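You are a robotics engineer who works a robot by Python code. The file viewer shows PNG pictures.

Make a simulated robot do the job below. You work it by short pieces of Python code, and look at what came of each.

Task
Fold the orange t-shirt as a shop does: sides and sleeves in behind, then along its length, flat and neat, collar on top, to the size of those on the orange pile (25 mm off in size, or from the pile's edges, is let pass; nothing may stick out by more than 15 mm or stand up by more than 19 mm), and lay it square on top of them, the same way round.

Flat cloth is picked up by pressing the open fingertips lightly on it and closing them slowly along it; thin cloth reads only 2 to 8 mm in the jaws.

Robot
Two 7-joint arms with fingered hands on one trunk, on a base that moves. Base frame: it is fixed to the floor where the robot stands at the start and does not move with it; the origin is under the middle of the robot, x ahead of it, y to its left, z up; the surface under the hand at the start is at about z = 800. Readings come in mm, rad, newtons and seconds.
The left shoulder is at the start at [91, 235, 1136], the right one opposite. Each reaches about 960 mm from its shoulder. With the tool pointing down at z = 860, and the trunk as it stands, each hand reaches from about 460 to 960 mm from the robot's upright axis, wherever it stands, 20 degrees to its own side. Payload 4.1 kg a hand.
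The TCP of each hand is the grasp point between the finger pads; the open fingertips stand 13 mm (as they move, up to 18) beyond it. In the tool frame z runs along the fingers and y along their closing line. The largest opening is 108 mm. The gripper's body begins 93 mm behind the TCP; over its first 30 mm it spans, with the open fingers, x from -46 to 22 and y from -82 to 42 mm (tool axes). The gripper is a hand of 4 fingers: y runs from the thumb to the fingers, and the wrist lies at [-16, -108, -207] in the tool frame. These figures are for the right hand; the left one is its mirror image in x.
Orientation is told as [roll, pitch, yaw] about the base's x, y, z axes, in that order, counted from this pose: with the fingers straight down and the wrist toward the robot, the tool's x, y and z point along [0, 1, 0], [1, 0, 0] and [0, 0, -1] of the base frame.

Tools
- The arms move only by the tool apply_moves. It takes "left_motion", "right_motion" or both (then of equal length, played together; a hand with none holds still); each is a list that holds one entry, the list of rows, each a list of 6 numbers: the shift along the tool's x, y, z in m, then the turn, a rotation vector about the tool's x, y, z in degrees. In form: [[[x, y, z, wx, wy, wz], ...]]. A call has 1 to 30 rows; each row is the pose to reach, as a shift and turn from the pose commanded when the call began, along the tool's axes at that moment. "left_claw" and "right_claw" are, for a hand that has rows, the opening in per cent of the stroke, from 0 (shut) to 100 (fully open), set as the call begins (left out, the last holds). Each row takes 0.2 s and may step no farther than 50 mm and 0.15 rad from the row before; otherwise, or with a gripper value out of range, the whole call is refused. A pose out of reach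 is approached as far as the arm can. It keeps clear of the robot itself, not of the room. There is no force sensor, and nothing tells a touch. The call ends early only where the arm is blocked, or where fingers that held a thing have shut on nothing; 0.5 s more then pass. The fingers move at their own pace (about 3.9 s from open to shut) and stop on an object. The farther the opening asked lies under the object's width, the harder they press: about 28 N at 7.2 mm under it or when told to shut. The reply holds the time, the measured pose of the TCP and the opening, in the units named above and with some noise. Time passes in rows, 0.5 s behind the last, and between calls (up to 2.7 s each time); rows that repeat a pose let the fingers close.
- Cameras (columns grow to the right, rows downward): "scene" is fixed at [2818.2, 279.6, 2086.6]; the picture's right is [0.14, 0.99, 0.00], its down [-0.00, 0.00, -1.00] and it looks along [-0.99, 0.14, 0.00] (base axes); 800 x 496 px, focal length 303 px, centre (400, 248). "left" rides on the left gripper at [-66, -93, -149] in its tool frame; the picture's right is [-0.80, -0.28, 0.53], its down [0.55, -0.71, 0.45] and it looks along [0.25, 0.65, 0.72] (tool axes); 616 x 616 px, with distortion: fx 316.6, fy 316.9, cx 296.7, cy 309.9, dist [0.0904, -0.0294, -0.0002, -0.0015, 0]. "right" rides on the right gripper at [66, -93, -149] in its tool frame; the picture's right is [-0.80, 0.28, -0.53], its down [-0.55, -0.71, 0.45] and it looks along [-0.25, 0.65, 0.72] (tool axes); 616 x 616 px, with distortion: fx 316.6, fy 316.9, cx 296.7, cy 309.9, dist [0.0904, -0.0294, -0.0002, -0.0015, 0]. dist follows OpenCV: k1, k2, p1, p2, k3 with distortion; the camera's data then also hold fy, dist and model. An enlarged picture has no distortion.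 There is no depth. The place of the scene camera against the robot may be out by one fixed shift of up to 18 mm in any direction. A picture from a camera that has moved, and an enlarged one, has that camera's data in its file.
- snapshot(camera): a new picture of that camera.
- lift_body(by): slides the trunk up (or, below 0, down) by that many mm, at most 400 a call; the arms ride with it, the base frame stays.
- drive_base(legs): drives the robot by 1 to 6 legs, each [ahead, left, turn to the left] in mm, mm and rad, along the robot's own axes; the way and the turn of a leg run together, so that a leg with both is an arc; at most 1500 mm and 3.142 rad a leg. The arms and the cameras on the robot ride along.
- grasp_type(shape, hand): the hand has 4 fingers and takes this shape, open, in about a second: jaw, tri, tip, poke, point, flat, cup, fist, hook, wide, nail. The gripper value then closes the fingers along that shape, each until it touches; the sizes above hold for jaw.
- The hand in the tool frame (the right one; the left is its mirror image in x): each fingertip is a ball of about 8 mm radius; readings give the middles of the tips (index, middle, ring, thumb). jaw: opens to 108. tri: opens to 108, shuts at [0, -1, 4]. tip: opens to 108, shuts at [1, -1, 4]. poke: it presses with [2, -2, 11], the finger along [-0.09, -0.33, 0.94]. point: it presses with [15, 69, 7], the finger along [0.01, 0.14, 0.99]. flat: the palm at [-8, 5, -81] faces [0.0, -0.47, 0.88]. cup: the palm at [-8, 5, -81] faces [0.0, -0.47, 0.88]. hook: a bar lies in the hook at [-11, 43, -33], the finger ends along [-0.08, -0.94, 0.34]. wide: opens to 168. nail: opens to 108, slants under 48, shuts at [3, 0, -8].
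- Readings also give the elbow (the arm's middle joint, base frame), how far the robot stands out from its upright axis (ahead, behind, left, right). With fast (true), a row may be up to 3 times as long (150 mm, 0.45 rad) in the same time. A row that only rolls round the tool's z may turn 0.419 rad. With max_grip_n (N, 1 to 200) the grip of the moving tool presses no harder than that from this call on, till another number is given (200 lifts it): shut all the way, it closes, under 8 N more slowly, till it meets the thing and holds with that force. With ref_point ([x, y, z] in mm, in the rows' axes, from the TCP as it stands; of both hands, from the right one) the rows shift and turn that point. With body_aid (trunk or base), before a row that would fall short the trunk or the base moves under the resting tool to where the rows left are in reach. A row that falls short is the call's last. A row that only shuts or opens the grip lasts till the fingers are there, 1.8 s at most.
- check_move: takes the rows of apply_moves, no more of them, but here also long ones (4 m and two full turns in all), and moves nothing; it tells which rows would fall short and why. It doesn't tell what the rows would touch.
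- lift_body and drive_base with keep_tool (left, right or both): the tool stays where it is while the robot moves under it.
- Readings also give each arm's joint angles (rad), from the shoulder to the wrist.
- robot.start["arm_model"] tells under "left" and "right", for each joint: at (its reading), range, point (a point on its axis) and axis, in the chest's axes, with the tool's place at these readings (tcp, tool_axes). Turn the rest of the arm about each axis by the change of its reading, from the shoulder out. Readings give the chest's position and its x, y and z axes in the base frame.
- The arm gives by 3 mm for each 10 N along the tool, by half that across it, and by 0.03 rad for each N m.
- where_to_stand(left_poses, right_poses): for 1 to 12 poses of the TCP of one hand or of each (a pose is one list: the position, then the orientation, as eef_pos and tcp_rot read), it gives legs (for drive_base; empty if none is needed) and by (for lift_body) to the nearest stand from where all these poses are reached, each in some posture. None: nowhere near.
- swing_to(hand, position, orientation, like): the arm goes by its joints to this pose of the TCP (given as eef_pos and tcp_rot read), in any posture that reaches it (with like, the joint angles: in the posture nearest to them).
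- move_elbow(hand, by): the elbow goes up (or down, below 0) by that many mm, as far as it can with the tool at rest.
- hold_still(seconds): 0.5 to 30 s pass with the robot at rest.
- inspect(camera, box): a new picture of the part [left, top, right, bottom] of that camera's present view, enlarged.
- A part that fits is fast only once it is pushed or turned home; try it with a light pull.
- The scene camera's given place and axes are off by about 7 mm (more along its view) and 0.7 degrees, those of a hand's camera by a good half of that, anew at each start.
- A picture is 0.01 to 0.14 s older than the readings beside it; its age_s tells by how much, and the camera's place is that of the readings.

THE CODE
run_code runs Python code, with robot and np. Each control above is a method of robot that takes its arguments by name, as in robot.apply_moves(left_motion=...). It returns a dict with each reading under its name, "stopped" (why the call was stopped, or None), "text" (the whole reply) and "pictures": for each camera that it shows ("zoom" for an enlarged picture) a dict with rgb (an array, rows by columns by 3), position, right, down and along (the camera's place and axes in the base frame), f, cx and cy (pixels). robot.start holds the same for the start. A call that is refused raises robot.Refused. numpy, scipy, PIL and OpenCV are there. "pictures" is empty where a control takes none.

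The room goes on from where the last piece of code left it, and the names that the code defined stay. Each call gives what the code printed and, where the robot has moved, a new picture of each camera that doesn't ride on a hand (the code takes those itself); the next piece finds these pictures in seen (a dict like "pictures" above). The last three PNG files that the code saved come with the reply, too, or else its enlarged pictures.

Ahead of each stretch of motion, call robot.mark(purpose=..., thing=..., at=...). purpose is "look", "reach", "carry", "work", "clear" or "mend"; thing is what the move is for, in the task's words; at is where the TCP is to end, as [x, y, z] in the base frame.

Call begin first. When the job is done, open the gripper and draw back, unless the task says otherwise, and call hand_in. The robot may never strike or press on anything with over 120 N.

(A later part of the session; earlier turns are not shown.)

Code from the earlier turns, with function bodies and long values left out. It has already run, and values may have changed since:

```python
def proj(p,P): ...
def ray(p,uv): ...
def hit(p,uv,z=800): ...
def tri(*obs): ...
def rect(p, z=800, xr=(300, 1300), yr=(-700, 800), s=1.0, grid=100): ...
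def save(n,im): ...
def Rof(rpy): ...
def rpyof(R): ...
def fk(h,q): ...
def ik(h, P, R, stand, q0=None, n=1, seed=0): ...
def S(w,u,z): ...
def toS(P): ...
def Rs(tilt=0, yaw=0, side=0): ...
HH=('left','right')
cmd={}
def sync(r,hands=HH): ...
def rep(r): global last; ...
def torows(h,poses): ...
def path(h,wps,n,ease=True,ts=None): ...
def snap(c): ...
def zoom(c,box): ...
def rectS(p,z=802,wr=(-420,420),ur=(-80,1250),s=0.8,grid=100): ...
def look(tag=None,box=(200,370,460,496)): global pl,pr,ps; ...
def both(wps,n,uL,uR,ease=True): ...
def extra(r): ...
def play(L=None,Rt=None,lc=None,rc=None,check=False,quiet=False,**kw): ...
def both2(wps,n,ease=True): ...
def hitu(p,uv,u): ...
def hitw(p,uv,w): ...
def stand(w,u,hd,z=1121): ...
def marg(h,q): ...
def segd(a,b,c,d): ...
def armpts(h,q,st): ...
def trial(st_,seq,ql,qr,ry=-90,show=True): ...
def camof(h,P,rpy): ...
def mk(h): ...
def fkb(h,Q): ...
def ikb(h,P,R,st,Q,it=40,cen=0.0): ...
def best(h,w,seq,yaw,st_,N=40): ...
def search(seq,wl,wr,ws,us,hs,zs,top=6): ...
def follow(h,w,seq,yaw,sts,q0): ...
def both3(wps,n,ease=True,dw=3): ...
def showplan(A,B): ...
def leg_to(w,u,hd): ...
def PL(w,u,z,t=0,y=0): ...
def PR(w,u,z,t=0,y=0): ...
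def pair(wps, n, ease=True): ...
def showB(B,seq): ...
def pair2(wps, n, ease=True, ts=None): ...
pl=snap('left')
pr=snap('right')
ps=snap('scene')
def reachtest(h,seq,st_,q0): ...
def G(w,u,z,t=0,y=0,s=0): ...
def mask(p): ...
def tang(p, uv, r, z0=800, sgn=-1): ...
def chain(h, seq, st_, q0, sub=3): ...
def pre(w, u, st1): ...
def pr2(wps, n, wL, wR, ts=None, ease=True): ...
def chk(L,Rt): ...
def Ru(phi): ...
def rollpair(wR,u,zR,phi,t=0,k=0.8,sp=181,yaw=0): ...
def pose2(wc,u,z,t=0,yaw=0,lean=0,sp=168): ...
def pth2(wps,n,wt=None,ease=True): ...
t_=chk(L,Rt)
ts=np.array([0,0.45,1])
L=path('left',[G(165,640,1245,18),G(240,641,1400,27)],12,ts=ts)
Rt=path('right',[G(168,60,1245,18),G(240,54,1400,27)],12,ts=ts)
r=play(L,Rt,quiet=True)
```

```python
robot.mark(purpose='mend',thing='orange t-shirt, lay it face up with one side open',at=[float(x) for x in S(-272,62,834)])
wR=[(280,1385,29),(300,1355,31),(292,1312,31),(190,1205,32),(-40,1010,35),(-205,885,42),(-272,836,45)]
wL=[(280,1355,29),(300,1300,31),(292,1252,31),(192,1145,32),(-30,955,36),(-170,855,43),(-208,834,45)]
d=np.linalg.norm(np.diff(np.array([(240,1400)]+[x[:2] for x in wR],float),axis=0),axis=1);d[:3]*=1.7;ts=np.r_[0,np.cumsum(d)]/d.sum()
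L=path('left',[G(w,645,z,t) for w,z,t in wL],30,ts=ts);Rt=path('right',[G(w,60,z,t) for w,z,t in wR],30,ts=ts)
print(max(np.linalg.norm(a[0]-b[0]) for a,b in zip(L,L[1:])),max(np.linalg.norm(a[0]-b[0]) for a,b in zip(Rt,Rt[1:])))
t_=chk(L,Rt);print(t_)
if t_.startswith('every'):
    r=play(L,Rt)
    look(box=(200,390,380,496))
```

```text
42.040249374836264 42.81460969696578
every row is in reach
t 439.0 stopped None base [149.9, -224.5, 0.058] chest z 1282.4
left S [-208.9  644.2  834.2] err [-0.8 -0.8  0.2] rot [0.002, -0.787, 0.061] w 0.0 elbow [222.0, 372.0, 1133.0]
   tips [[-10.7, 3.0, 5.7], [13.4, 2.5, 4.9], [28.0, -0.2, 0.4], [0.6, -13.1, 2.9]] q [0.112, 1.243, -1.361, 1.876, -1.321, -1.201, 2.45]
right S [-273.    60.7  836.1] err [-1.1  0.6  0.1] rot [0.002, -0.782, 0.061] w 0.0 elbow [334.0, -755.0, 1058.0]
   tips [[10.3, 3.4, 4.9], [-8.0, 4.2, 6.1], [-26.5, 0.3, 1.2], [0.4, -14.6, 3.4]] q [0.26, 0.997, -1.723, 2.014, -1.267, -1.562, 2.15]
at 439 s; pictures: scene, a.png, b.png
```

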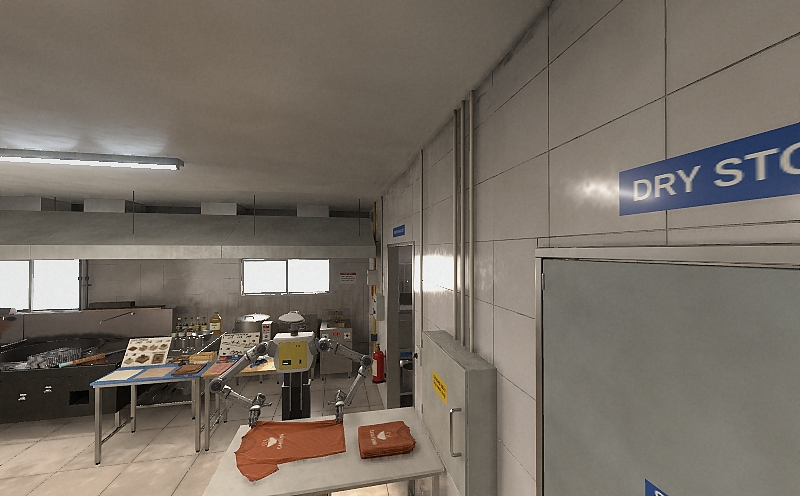

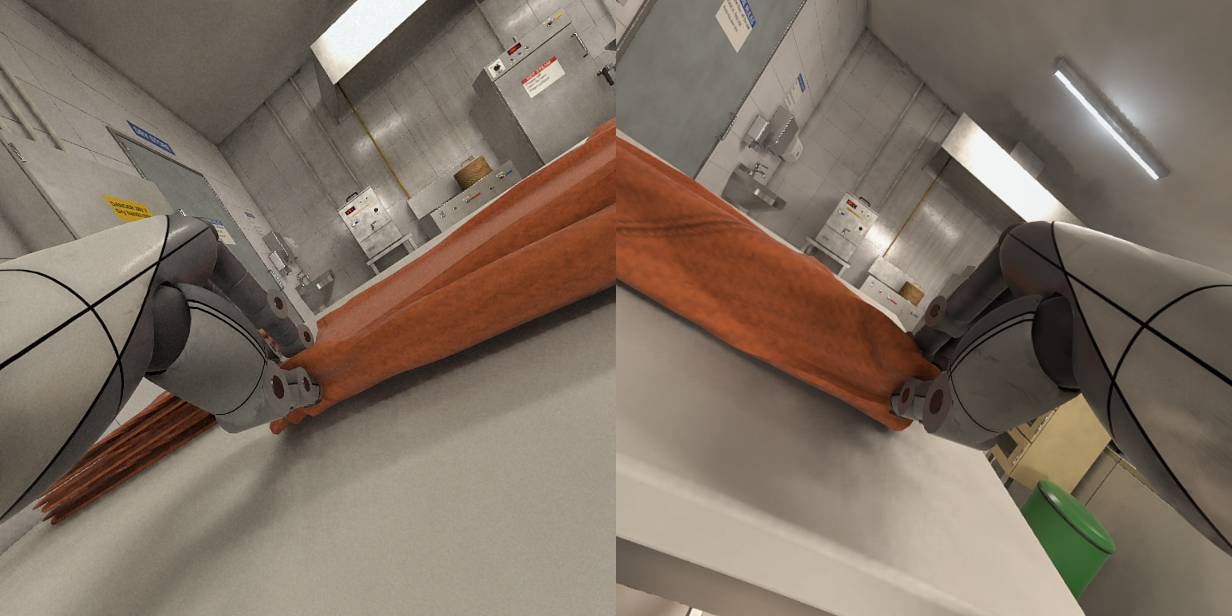

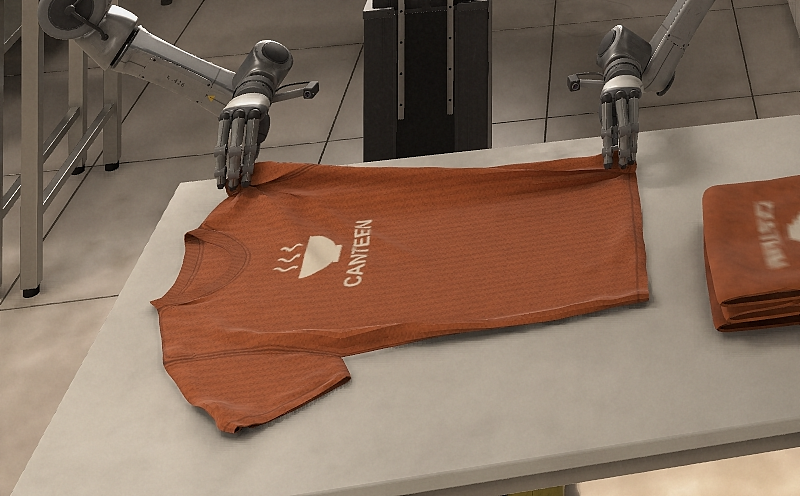

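```python
robot.mark(purpose='mend',thing='orange t-shirt, let go and reach its first fold line',at=[float(x) for x in S(-10,45,950)])
Lp=path('left',[G(-228,646,858,43),G(-220,648,912,32),G(-120,655,960,12),G(-15,660,950,0)],15,ts=np.array([0,.13,.33,.66,1]))
Rp=path('right',[G(-290,58,858,41),G(-262,55,905,27),G(-140,48,955,10),G(-15,45,950,0)],15,ts=np.array([0,.13,.33,.66,1]))
Lc=[cmd['left']]*3+Lp;Rc=[cmd['right']]*3+Rp
t_=chk(Lc,Rc);print(t_)
if t_.startswith('every'):
    r=play(Lc[:8],Rc[:8],lc=26,rc=26,quiet=True)
    r=play(Lc[8:],Rc[8:],lc=46,rc=46,quiet=True)
    look(box=(200,390,380,496))
    save('a',rectS(ps,z=804,wr=(-340,320),ur=(-70,730),s=1.1,grid=50))
    save('b',rectS(pl,z=803,wr=(-150,220),ur=(400,750),s=2,grid=50))
    save('c',rectS(pr,z=803,wr=(-150,300),ur=(-60,330),s=2,grid=50))
```

```text
every row is in reach
at 446 s; pictures: scene, a.png, b.png, c.png
```

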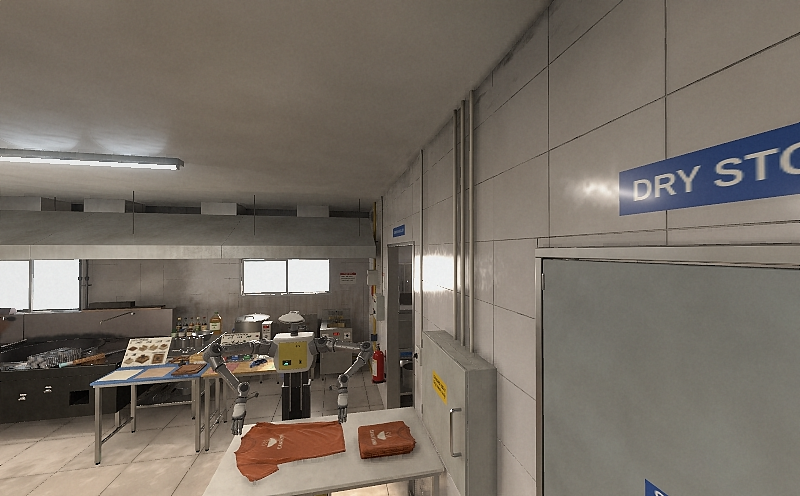

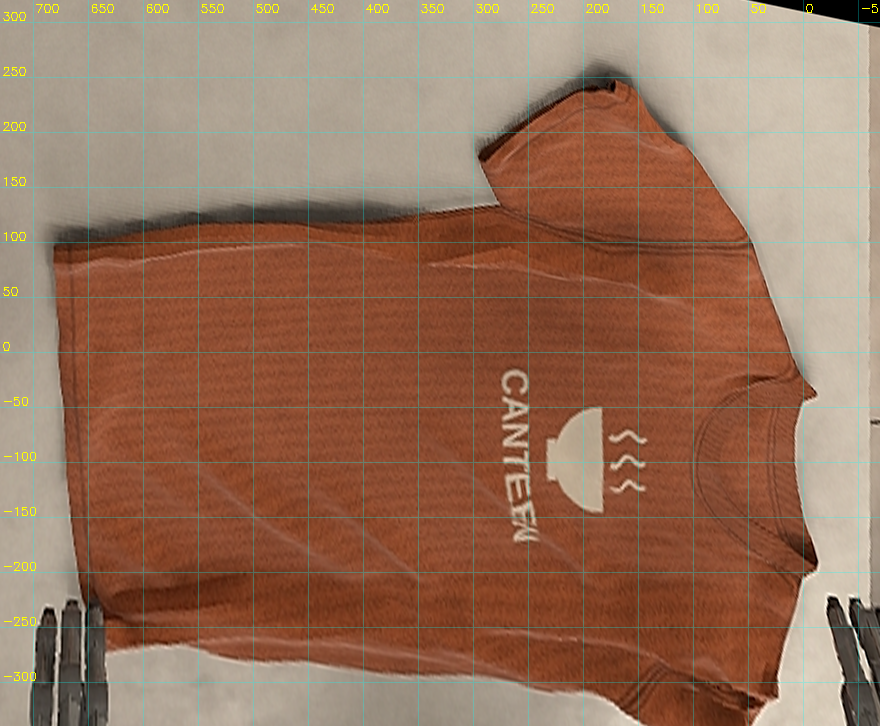

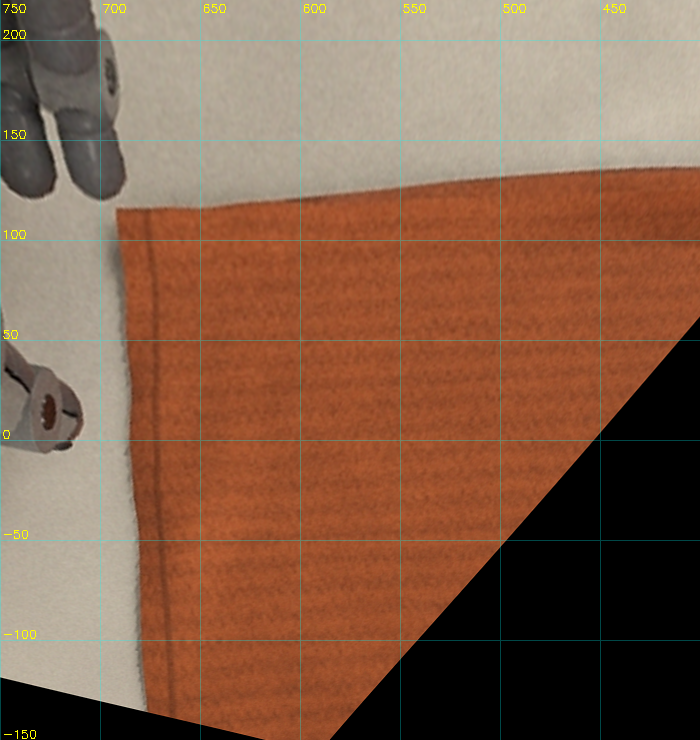

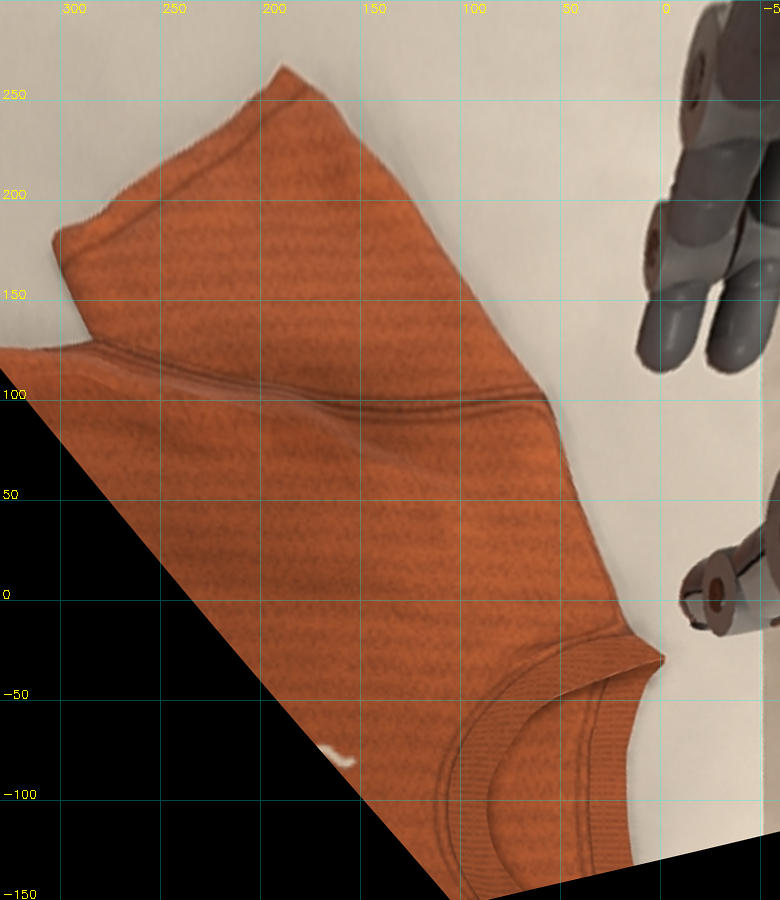

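```python
robot.mark(purpose='work',thing='orange t-shirt, pinch the fold line of the first side',at=[float(x) for x in S(44,63,812)])
Lp=path('left',[G(-2,658,865,0,2),G(0,657,830,0,3),G(0,657,812,0,3)],9)
Rp=path('right',[G(36,60,865,0,0),G(44,63,830,0,0),G(44,63,812,0,0)],9)
r=play(Lp,Rp,lc=45,rc=45,quiet=True);print([toS(r[h+'_eef_pos']) for h in HH])
r=play([cmd['left']]*2,[cmd['right']]*2,lc=0,rc=0,quiet=True)
robot.mark(purpose='work',thing='orange t-shirt, fold the first side and sleeve behind',at=[float(x) for x in S(240,52,1365)])
ts=np.array([0,0.12,0.42,0.72,1])
Lp=path('left',[G(10,660,870,0,2),G(65,665,1040,5),G(155,666,1215,15),G(240,666,1365,24)],22,ts=ts)
Rp=path('right',[G(44,58,870),G(72,53,1040,5),G(155,52,1215,15),G(240,52,1365,24)],22,ts=ts)
t_=chk(Lp,Rp);print(t_)
if t_.startswith('every'):
    r=play(Lp,Rp)
    look(box=(190,350,400,480))
```

```text
[array([-7.000e-01,  6.572e+02,  8.149e+02]), array([ 43.3,  63.2, 814.4])]
every row is in reach
t 457.2 stopped None base [149.9, -224.5, 0.058] chest z 1282.1
left S [ 240.2  665.3 1366. ] err [ 0.2 -0.7  1. ] rot [-0.002, -0.422, 0.061] w 0.0 elbow [491.0, 273.0, 1408.0]
   tips [[-9.8, 4.7, 4.9], [12.2, 4.9, 4.7], [27.7, 0.1, 1.8], [0.1, -11.6, 3.7]] q [1.635, 1.136, -1.286, 1.286, 1.173, -0.852, 0.705]
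right S [ 239.5   51.1 1364.7] err [-0.5 -0.9 -0.3] rot [-0.002, -0.419, 0.066] w 0.0 elbow [541.0, -583.0, 1530.0]
   tips [[8.3, 4.8, 4.8], [-9.9, 5.5, 7.2], [-26.7, 0.3, 0.6], [0.1, -11.0, 3.6]] q [2.147, 0.942, -2.162, 1.4, 1.257, -0.538, 1.265]
at 458 s; pictures: scene, a.png, b.png
```

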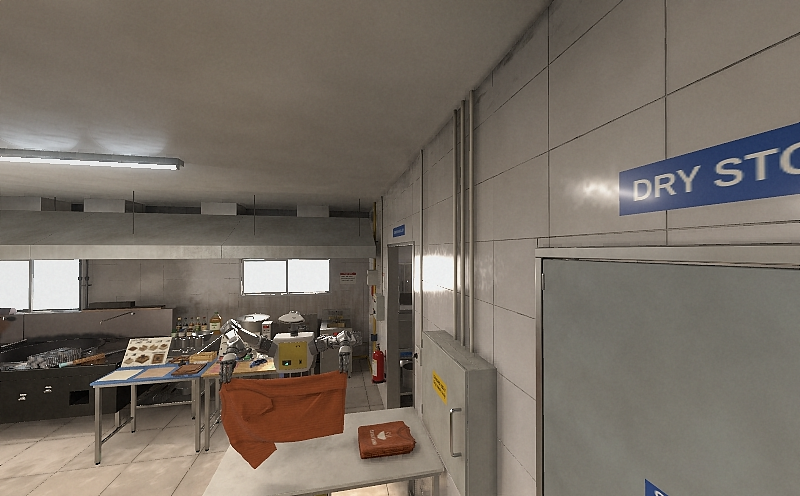

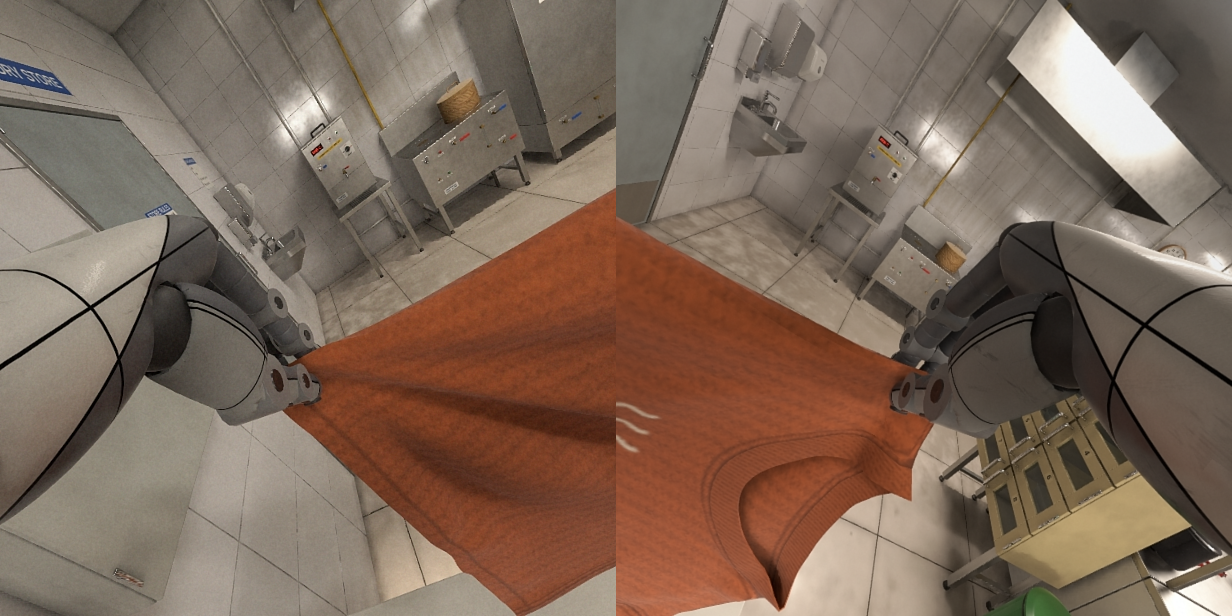

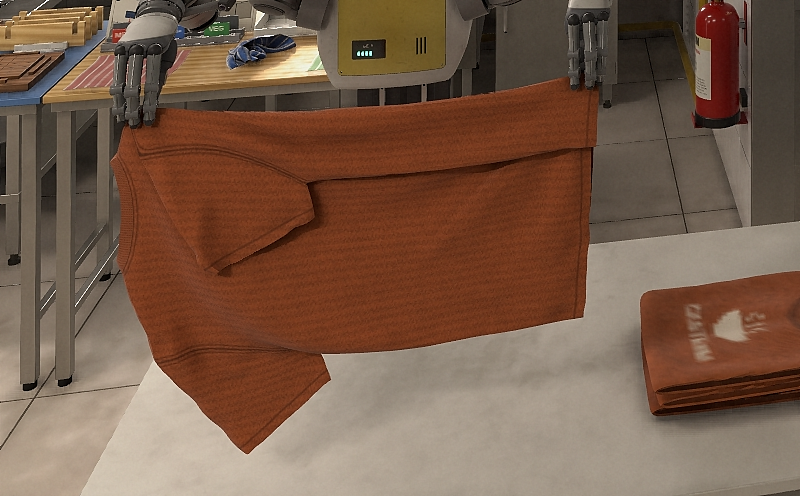

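```python
robot.mark(purpose='work',thing='orange t-shirt, lay it face down with the first side folded in',at=[float(x) for x in S(-262,56,829)])
wp=[(282,1360,28),(308,1338,32),(298,1296,32),(195,1186,32),(-45,988,36),(-200,866,43),(-262,829,46)]
d=np.linalg.norm(np.diff(np.array([(240,1365)]+[x[:2] for x in wp],float),axis=0),axis=1);d[:3]*=1.7;ts=np.r_[0,np.cumsum(d)]/d.sum()
uu=[(671,52),(675,53),(676,54),(676,54),(676,54),(676,55),(674,56)]
Lp=path('left',[G(w,u[0],z,t) for (w,z,t),u in zip(wp,uu)],30,ts=ts)
Rp=path('right',[G(w,u[1],z,t) for (w,z,t),u in zip(wp,uu)],30,ts=ts)
t_=chk(Lp,Rp);print(t_)
if t_.startswith('every'):
    r=play(Lp,Rp)
    look(box=(200,390,380,496))
```

```text
every row is in reach
t 465.4 stopped None base [149.9, -224.5, 0.058] chest z 1282.2
left S [-262.4  673.9  829.6] err [-0.4 -0.2  0.6] rot [-0.002, -0.799, 0.066] w 0.0 elbow [110.0, 357.0, 1126.0]
   tips [[-9.8, 4.7, 4.9], [11.8, 5.6, 4.9], [27.7, 0.1, 1.8], [-1.4, -11.4, 4.3]] q [-0.344, 1.187, -0.853, 1.85, -1.588, -0.988, 2.541]
right S [-262.7   56.   829.4] err [-0.7 -0.1  0.4] rot [0.0, -0.798, 0.061] w 0.0 elbow [395.0, -738.0, 1069.0]
   tips [[8.3, 4.8, 4.8], [-9.9, 5.5, 7.2], [-26.7, 0.3, 0.6], [0.1, -11.0, 3.6]] q [0.468, 0.962, -1.979, 1.981, -1.173, -1.728, 2.253]
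at 465 s; pictures: scene, a.png, b.png
```

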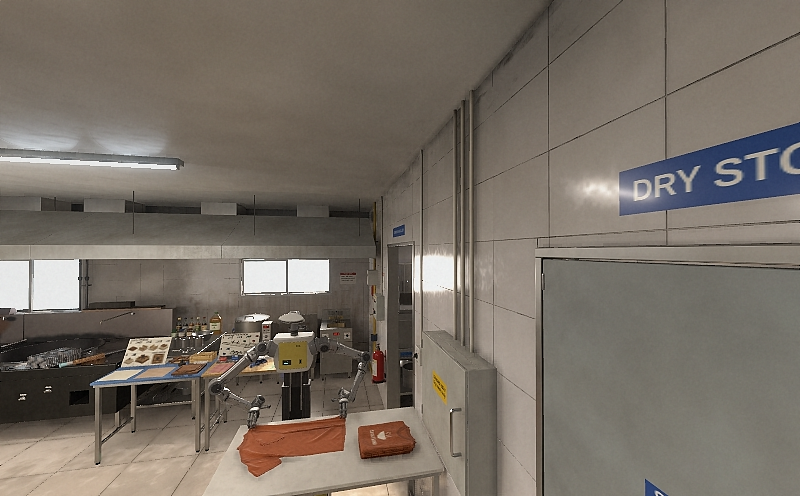

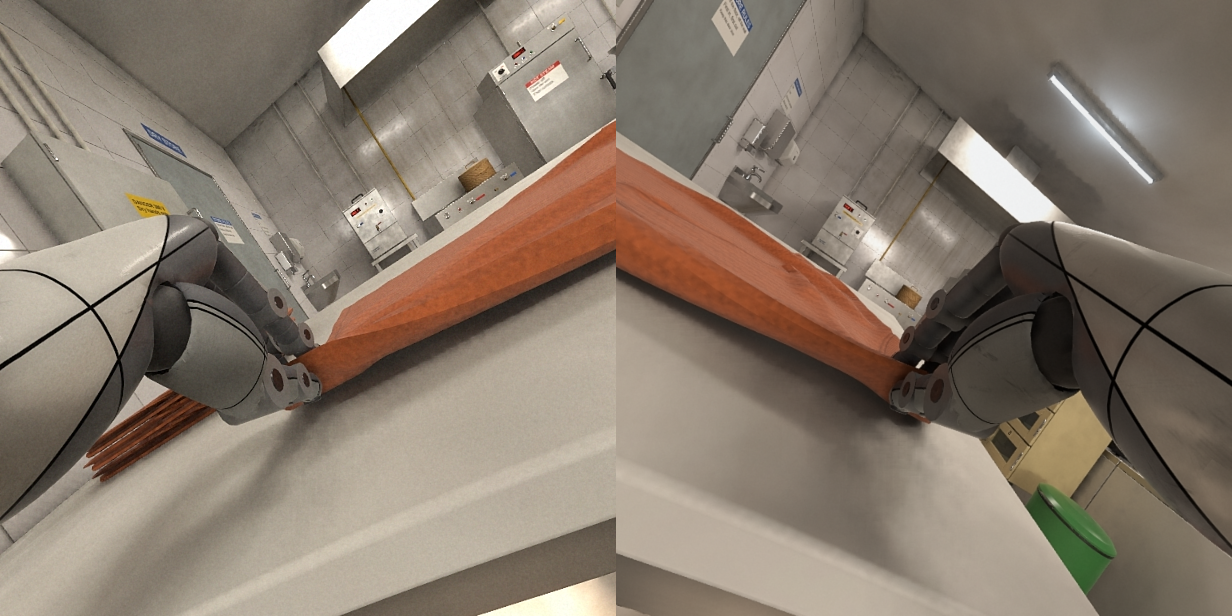

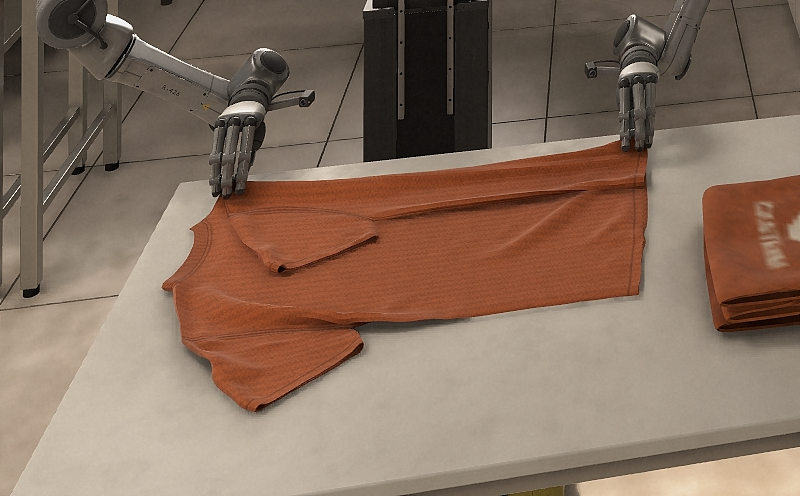

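```python
robot.mark(purpose='clear',thing='orange t-shirt, first side fold',at=[float(x) for x in S(-285,58,900)])
L0=path('left',[G(-263,670,827,48)],2);R0_=path('right',[G(-263,59,827,48)],2)
r=play(L0,R0_,quiet=True)
ts=np.array([0,.11,.28,.62,1])
Lp=path('left',[G(-286,670,848,46),G(-284,670,905,35),G(-170,670,975,14),G(-25,668,970,0)],17,ts=ts)
Rp=path('right',[G(-284,59,848,44),G(-268,59,900,29),G(-120,85,970,12),G(70,125,970,0)],17,ts=ts)
Lc=[cmd['left']]*3+Lp;Rc=[cmd['right']]*3+Rp
print(max(np.linalg.norm(a[0]-b[0]) for a,b in zip(Rp,Rp[1:])))
t_=chk(Lc,Rc);print(t_)
if t_.startswith('every'):
    r=play(Lc[:8],Rc[:8],lc=21,rc=21,quiet=True)
    robot.mark(purpose='reach',thing='orange t-shirt, edge of the second side and its sleeve',at=[float(x) for x in S(70,125,970)])
    r=play(Lc[8:],Rc[8:],lc=35,rc=35,quiet=True)
    look(box=(200,390,380,496))
    save('a',rectS(ps,z=804,wr=(-340,280),ur=(-50,750),s=1.1,grid=50))
    save('c',np.hstack([rectS(pl,z=803,wr=(-200,250),ur=(400,740),s=1.7,grid=50),rectS(pr,z=803,wr=(-200,250),ur=(-20,380),s=1.7,grid=50)]))
```

```text
43.20482946720256
right hand would fall short: row 11, 12 (row 11: joint 4 at its end (1 is at the shoulder); short by 39.0 mm and 0.07 rad; another posture of the arm reaches the last pose; with body_aid the robot looks for a place from which the
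at 467 s; pictures: scene
```

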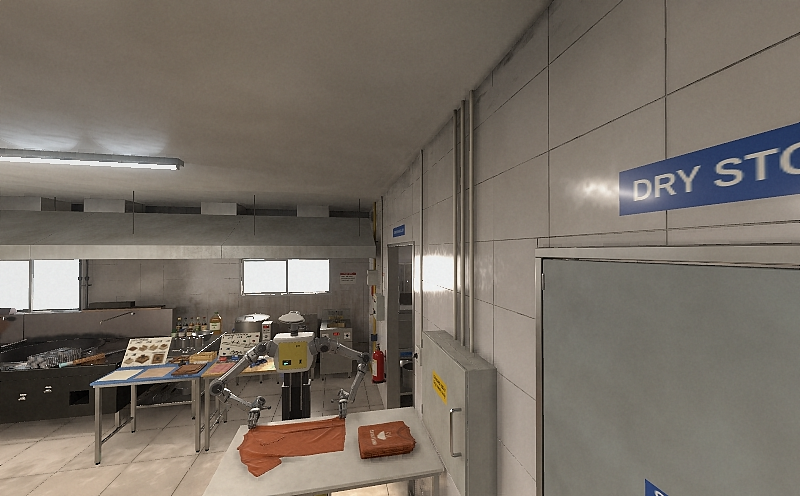

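```python
Rp=path('right',[G(-284,59,848,44),G(-258,57,888,29),G(-110,80,935,12),G(70,125,965,0)],17,ts=ts)
Rc=[cmd['right']]*3+Rp
t_=chk(Lc,Rc);print(t_)
if t_.startswith('every'):
    r=play(Lc[:8],Rc[:8],lc=21,rc=21,quiet=True)
    robot.mark(purpose='reach',thing='orange t-shirt, edge of the second side and its sleeve',at=[float(x) for x in S(70,125,965)])
    r=play(Lc[8:],Rc[8:],lc=35,rc=35,quiet=True)
    look(box=(200,390,380,496))
    save('a',rectS(ps,z=804,wr=(-340,280),ur=(-50,750),s=1.1,grid=50))
    save('c',np.hstack([rectS(pl,z=803,wr=(-200,250),ur=(400,740),s=1.7,grid=50),rectS(pr,z=803,wr=(-200,250),ur=(-20,380),s=1.7,grid=50)]))
```

```text
every row is in reach
at 473 s; pictures: scene, b.png, a.png, c.png
```

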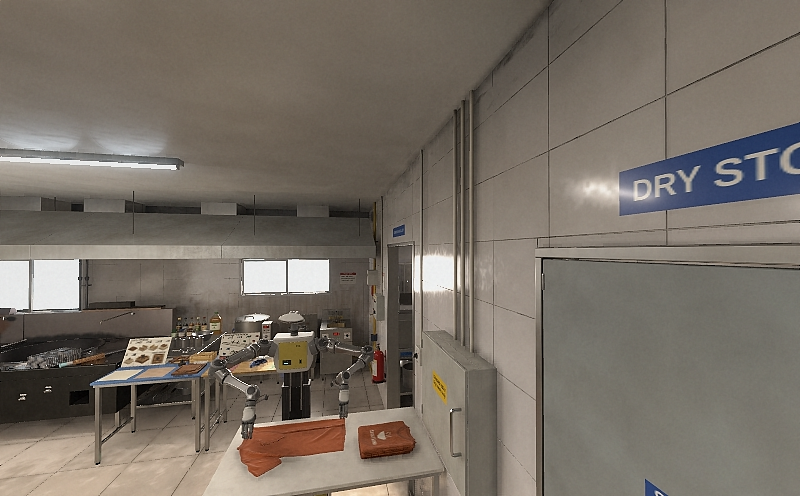

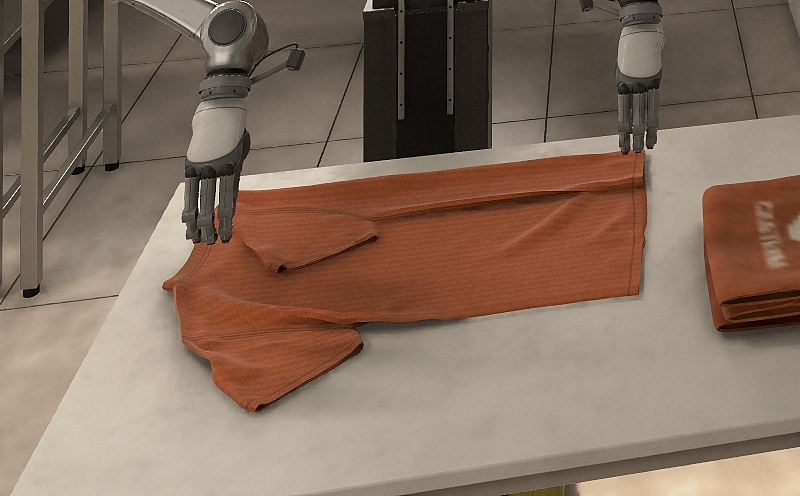

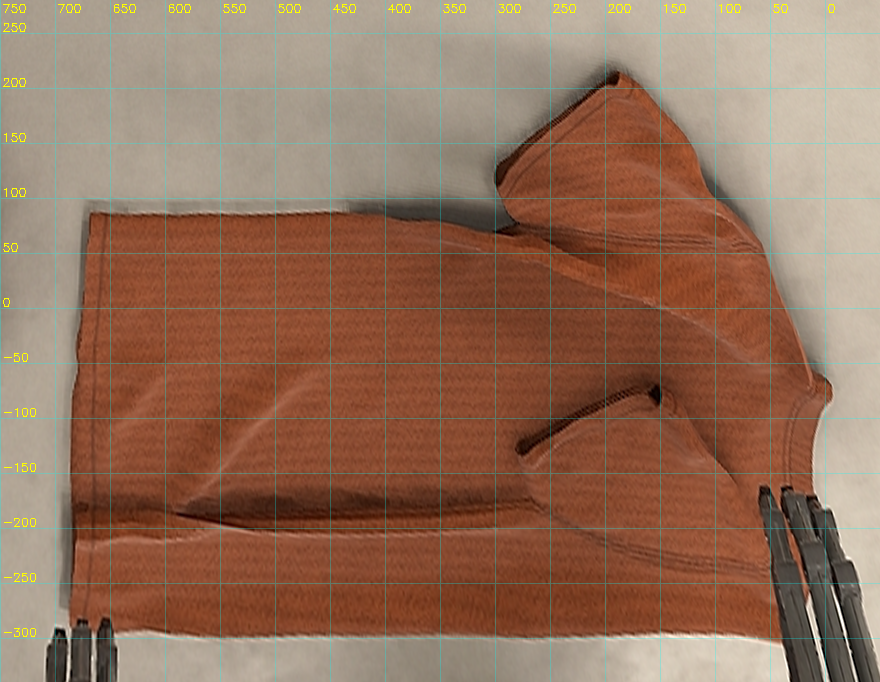

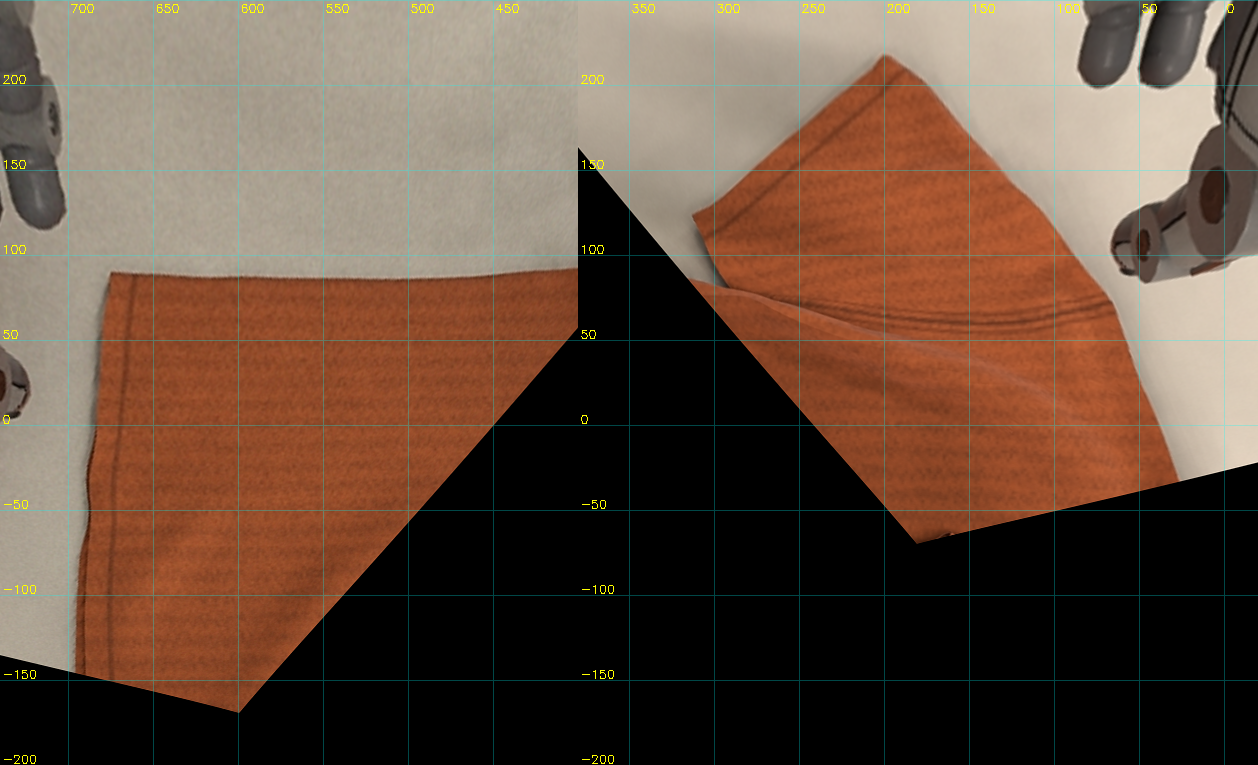

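```python
robot.mark(purpose='reach',thing='orange t-shirt, hem corner and sleeve tip of the second side',at=[float(x) for x in S(201,199,812)])
Lp=path('left',[G(50,652,875),G(69,650,830),G(69,650,811.5)],11)
Rp=path('right',[G(172,184,875),G(201,199,830),G(201,199,811.5)],11)
t_=chk(Lp,Rp);print(t_)
r=play(Lp,Rp,lc=35,rc=35,quiet=True);print([toS(r[h+'_eef_pos']) for h in HH])
robot.mark(purpose='work',thing='orange t-shirt, fold the second side and sleeve behind',at=[float(x) for x in S(-190,196,836)])
r=play([cmd['left']]*2,[cmd['right']]*2,lc=0,rc=0,quiet=True)
ts=np.array([0,0.08,0.26,0.54,0.82,1])
Lp=path('left',[G(73,653,824,0),G(52,656,848,4),G(-3,659,868,20),G(-52,660,851,35),G(-69,660,835,42)],27,ts=ts)
Rp=path('right',[G(206,197,832,0),G(152,196,905,4),G(2,195,966,18),G(-138,195,903,31),G(-190,196,837,36)],27,ts=ts)
t_=chk(Lp,Rp);print(t_)
if t_.startswith('every'):
    r=play(Lp,Rp)
    look(box=(215,400,365,490))
    save('c',np.vstack([rectS(ps,z=806,wr=(-340,100),ur=(-50,750),s=1.2,grid=50)]))
```

```text
every row is in reach
[array([ 68.4, 650.3, 814.2]), array([201.1, 198.5, 813.9])]
every row is in reach
t 485.0 stopped None base [149.9, -224.5, 0.058] chest z 1281.8
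left S [-69.7 659.8 836.2] err [-0.7 -0.2  1.2] rot [-0.005, -0.735, 0.066] w 0.0 elbow [144.0, 208.0, 954.0]
   tips [[-9.5, 5.9, 5.0], [8.7, 5.3, 5.0], [27.9, -0.5, -0.2], [-0.6, -7.6, 2.9]] q [-0.208, 0.546, -0.19, 1.66, -1.239, -0.154, 1.772]
right S [-190.4  196.3  837. ] err [-0.4  0.3  0. ] rot [0.004, -0.632, 0.061] w 0.0 elbow [486.0, -627.0, 1037.0]
   tips [[7.5, 2.1, 2.6], [-8.2, 2.5, 6.1], [-27.1, 0.0, -0.5], [0.9, -9.2, 3.5]] q [0.689, 0.644, -1.93, 2.021, -0.733, -1.77, 2.058]
at 485 s; pictures: scene, a.png, b.png, c.png
```

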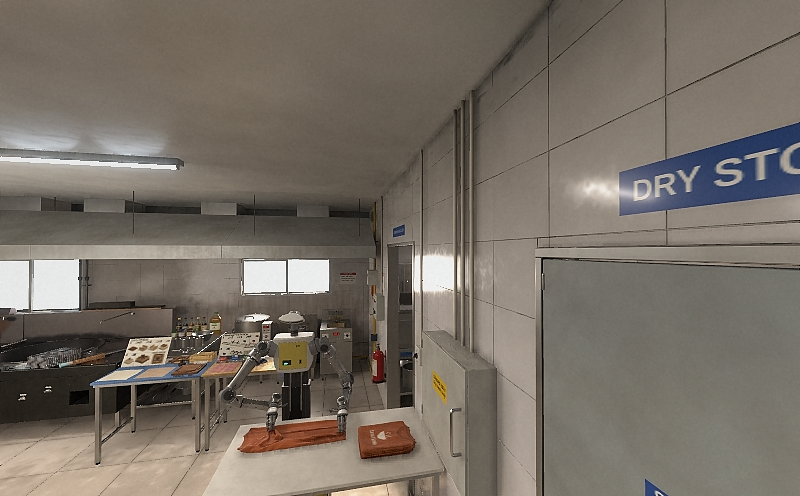

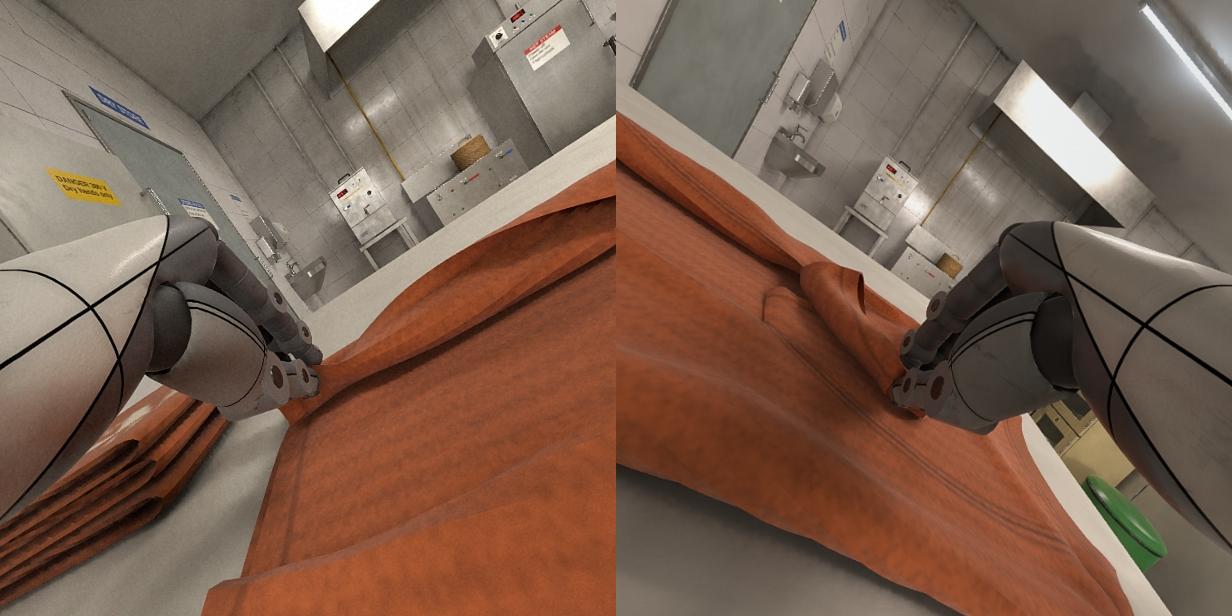

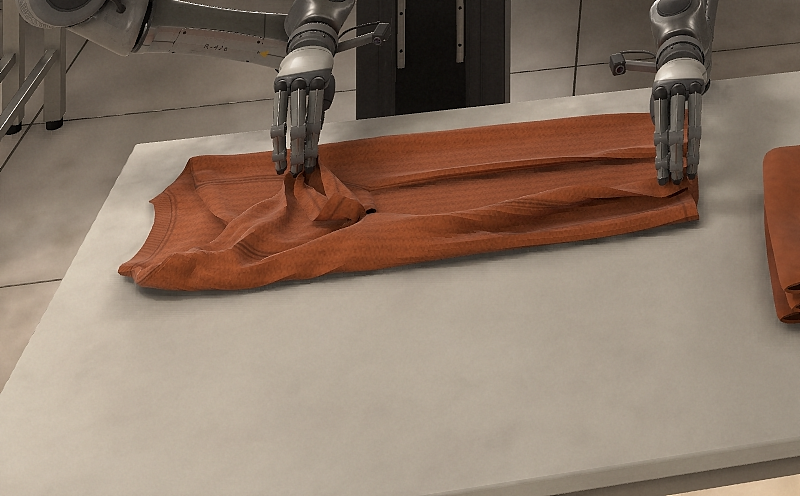

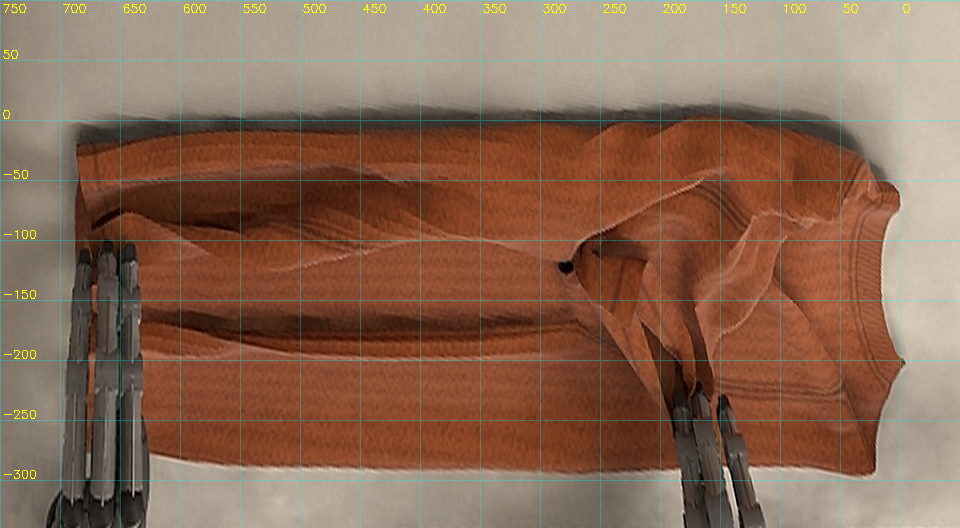

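```python
robot.mark(purpose='mend',thing='orange t-shirt, hang the ridge out of the second sleeve',at=[float(x) for x in S(225,192,832)])
ts=np.array([0,0.2,0.42,0.55,0.8,1])
Lp=path('left',[G(-62,660,872,32),G(-50,660,922,18),G(-20,660,912,10),G(50,660,860,0),G(92,660,828,-6)],26,ts=ts)
Rp=path('right',[G(-145,194,935,27),G(-55,188,1055,15),G(10,188,1040,8),G(135,190,925,0),G(225,192,832,-6)],26,ts=ts)
print(max(np.linalg.norm(a[0]-b[0]) for a,b in zip(Rp,Rp[1:])))
t_=chk(Lp,Rp);print(t_)
if t_.startswith('every'):
    r=play(Lp[:12],Rp[:12],quiet=True)
    look(box=(215,395,365,488))
```

```text
37.247336419900115
right hand would fall short: row 26 (row 26: the arm is stretched; short by 10.0 mm and 0.017 rad; the last pose is in reach with the trunk moved by -50.0 mm; with body_aid the robot looks for a place from which the rows are in re
at 485 s; pictures: scene
```

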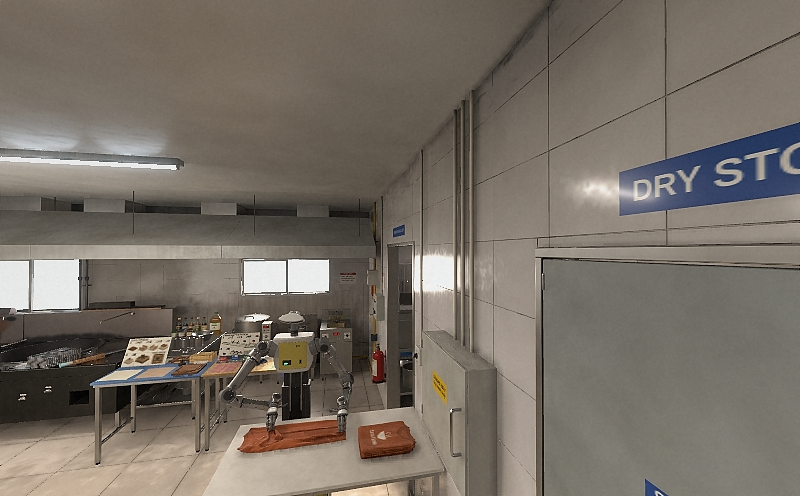

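```python
Rp=path('right',[G(-145,194,935,27),G(-55,188,1055,15),G(10,188,1040,8),G(135,190,925,2),G(222,192,835,2)],26,ts=ts)
t_=chk(Lp,Rp);print(t_)
if t_.startswith('every'):
    r=play(Lp[:12],Rp[:12],quiet=True)
    look(box=(215,395,365,488))
```

```text
every row is in reach
at 489 s; pictures: scene, a.png, b.png
```

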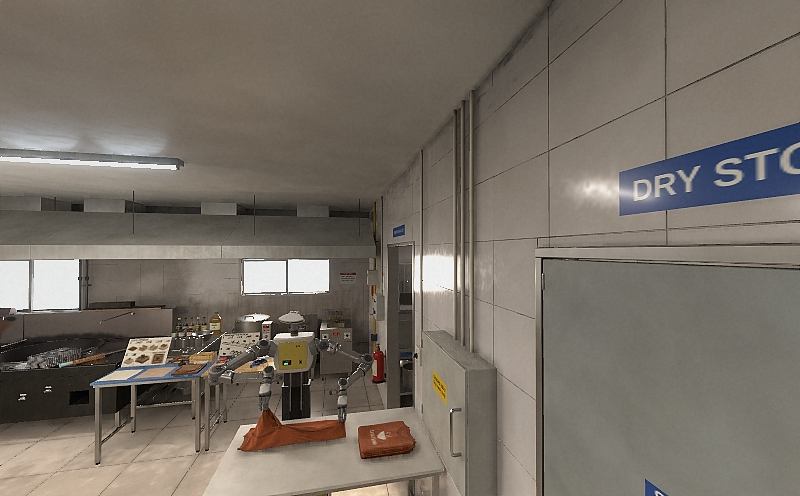

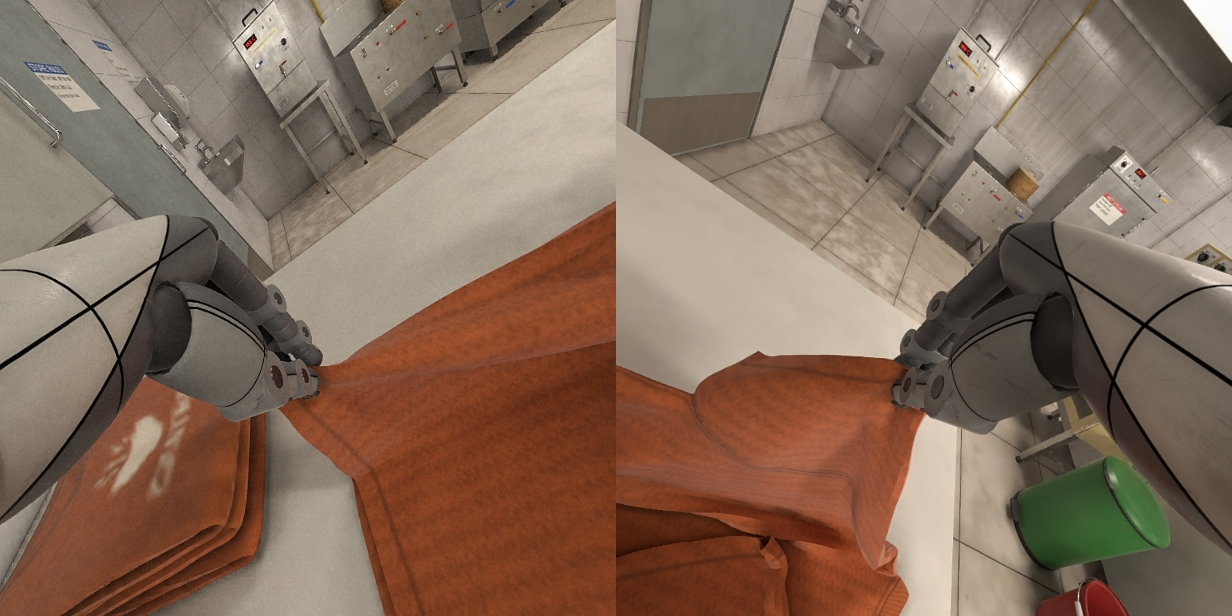

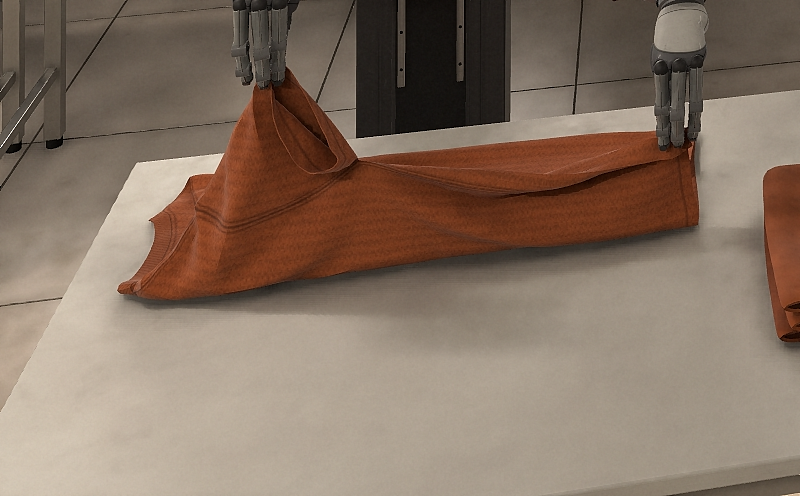

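```python
r=play(Lp[12:],Rp[12:],quiet=True)
look(box=(200,390,380,496))
save('c',rectS(ps,z=804,wr=(-340,280),ur=(-50,750),s=1.1,grid=50))
```

```text
at 493 s; pictures: scene, a.png, b.png, c.png
```

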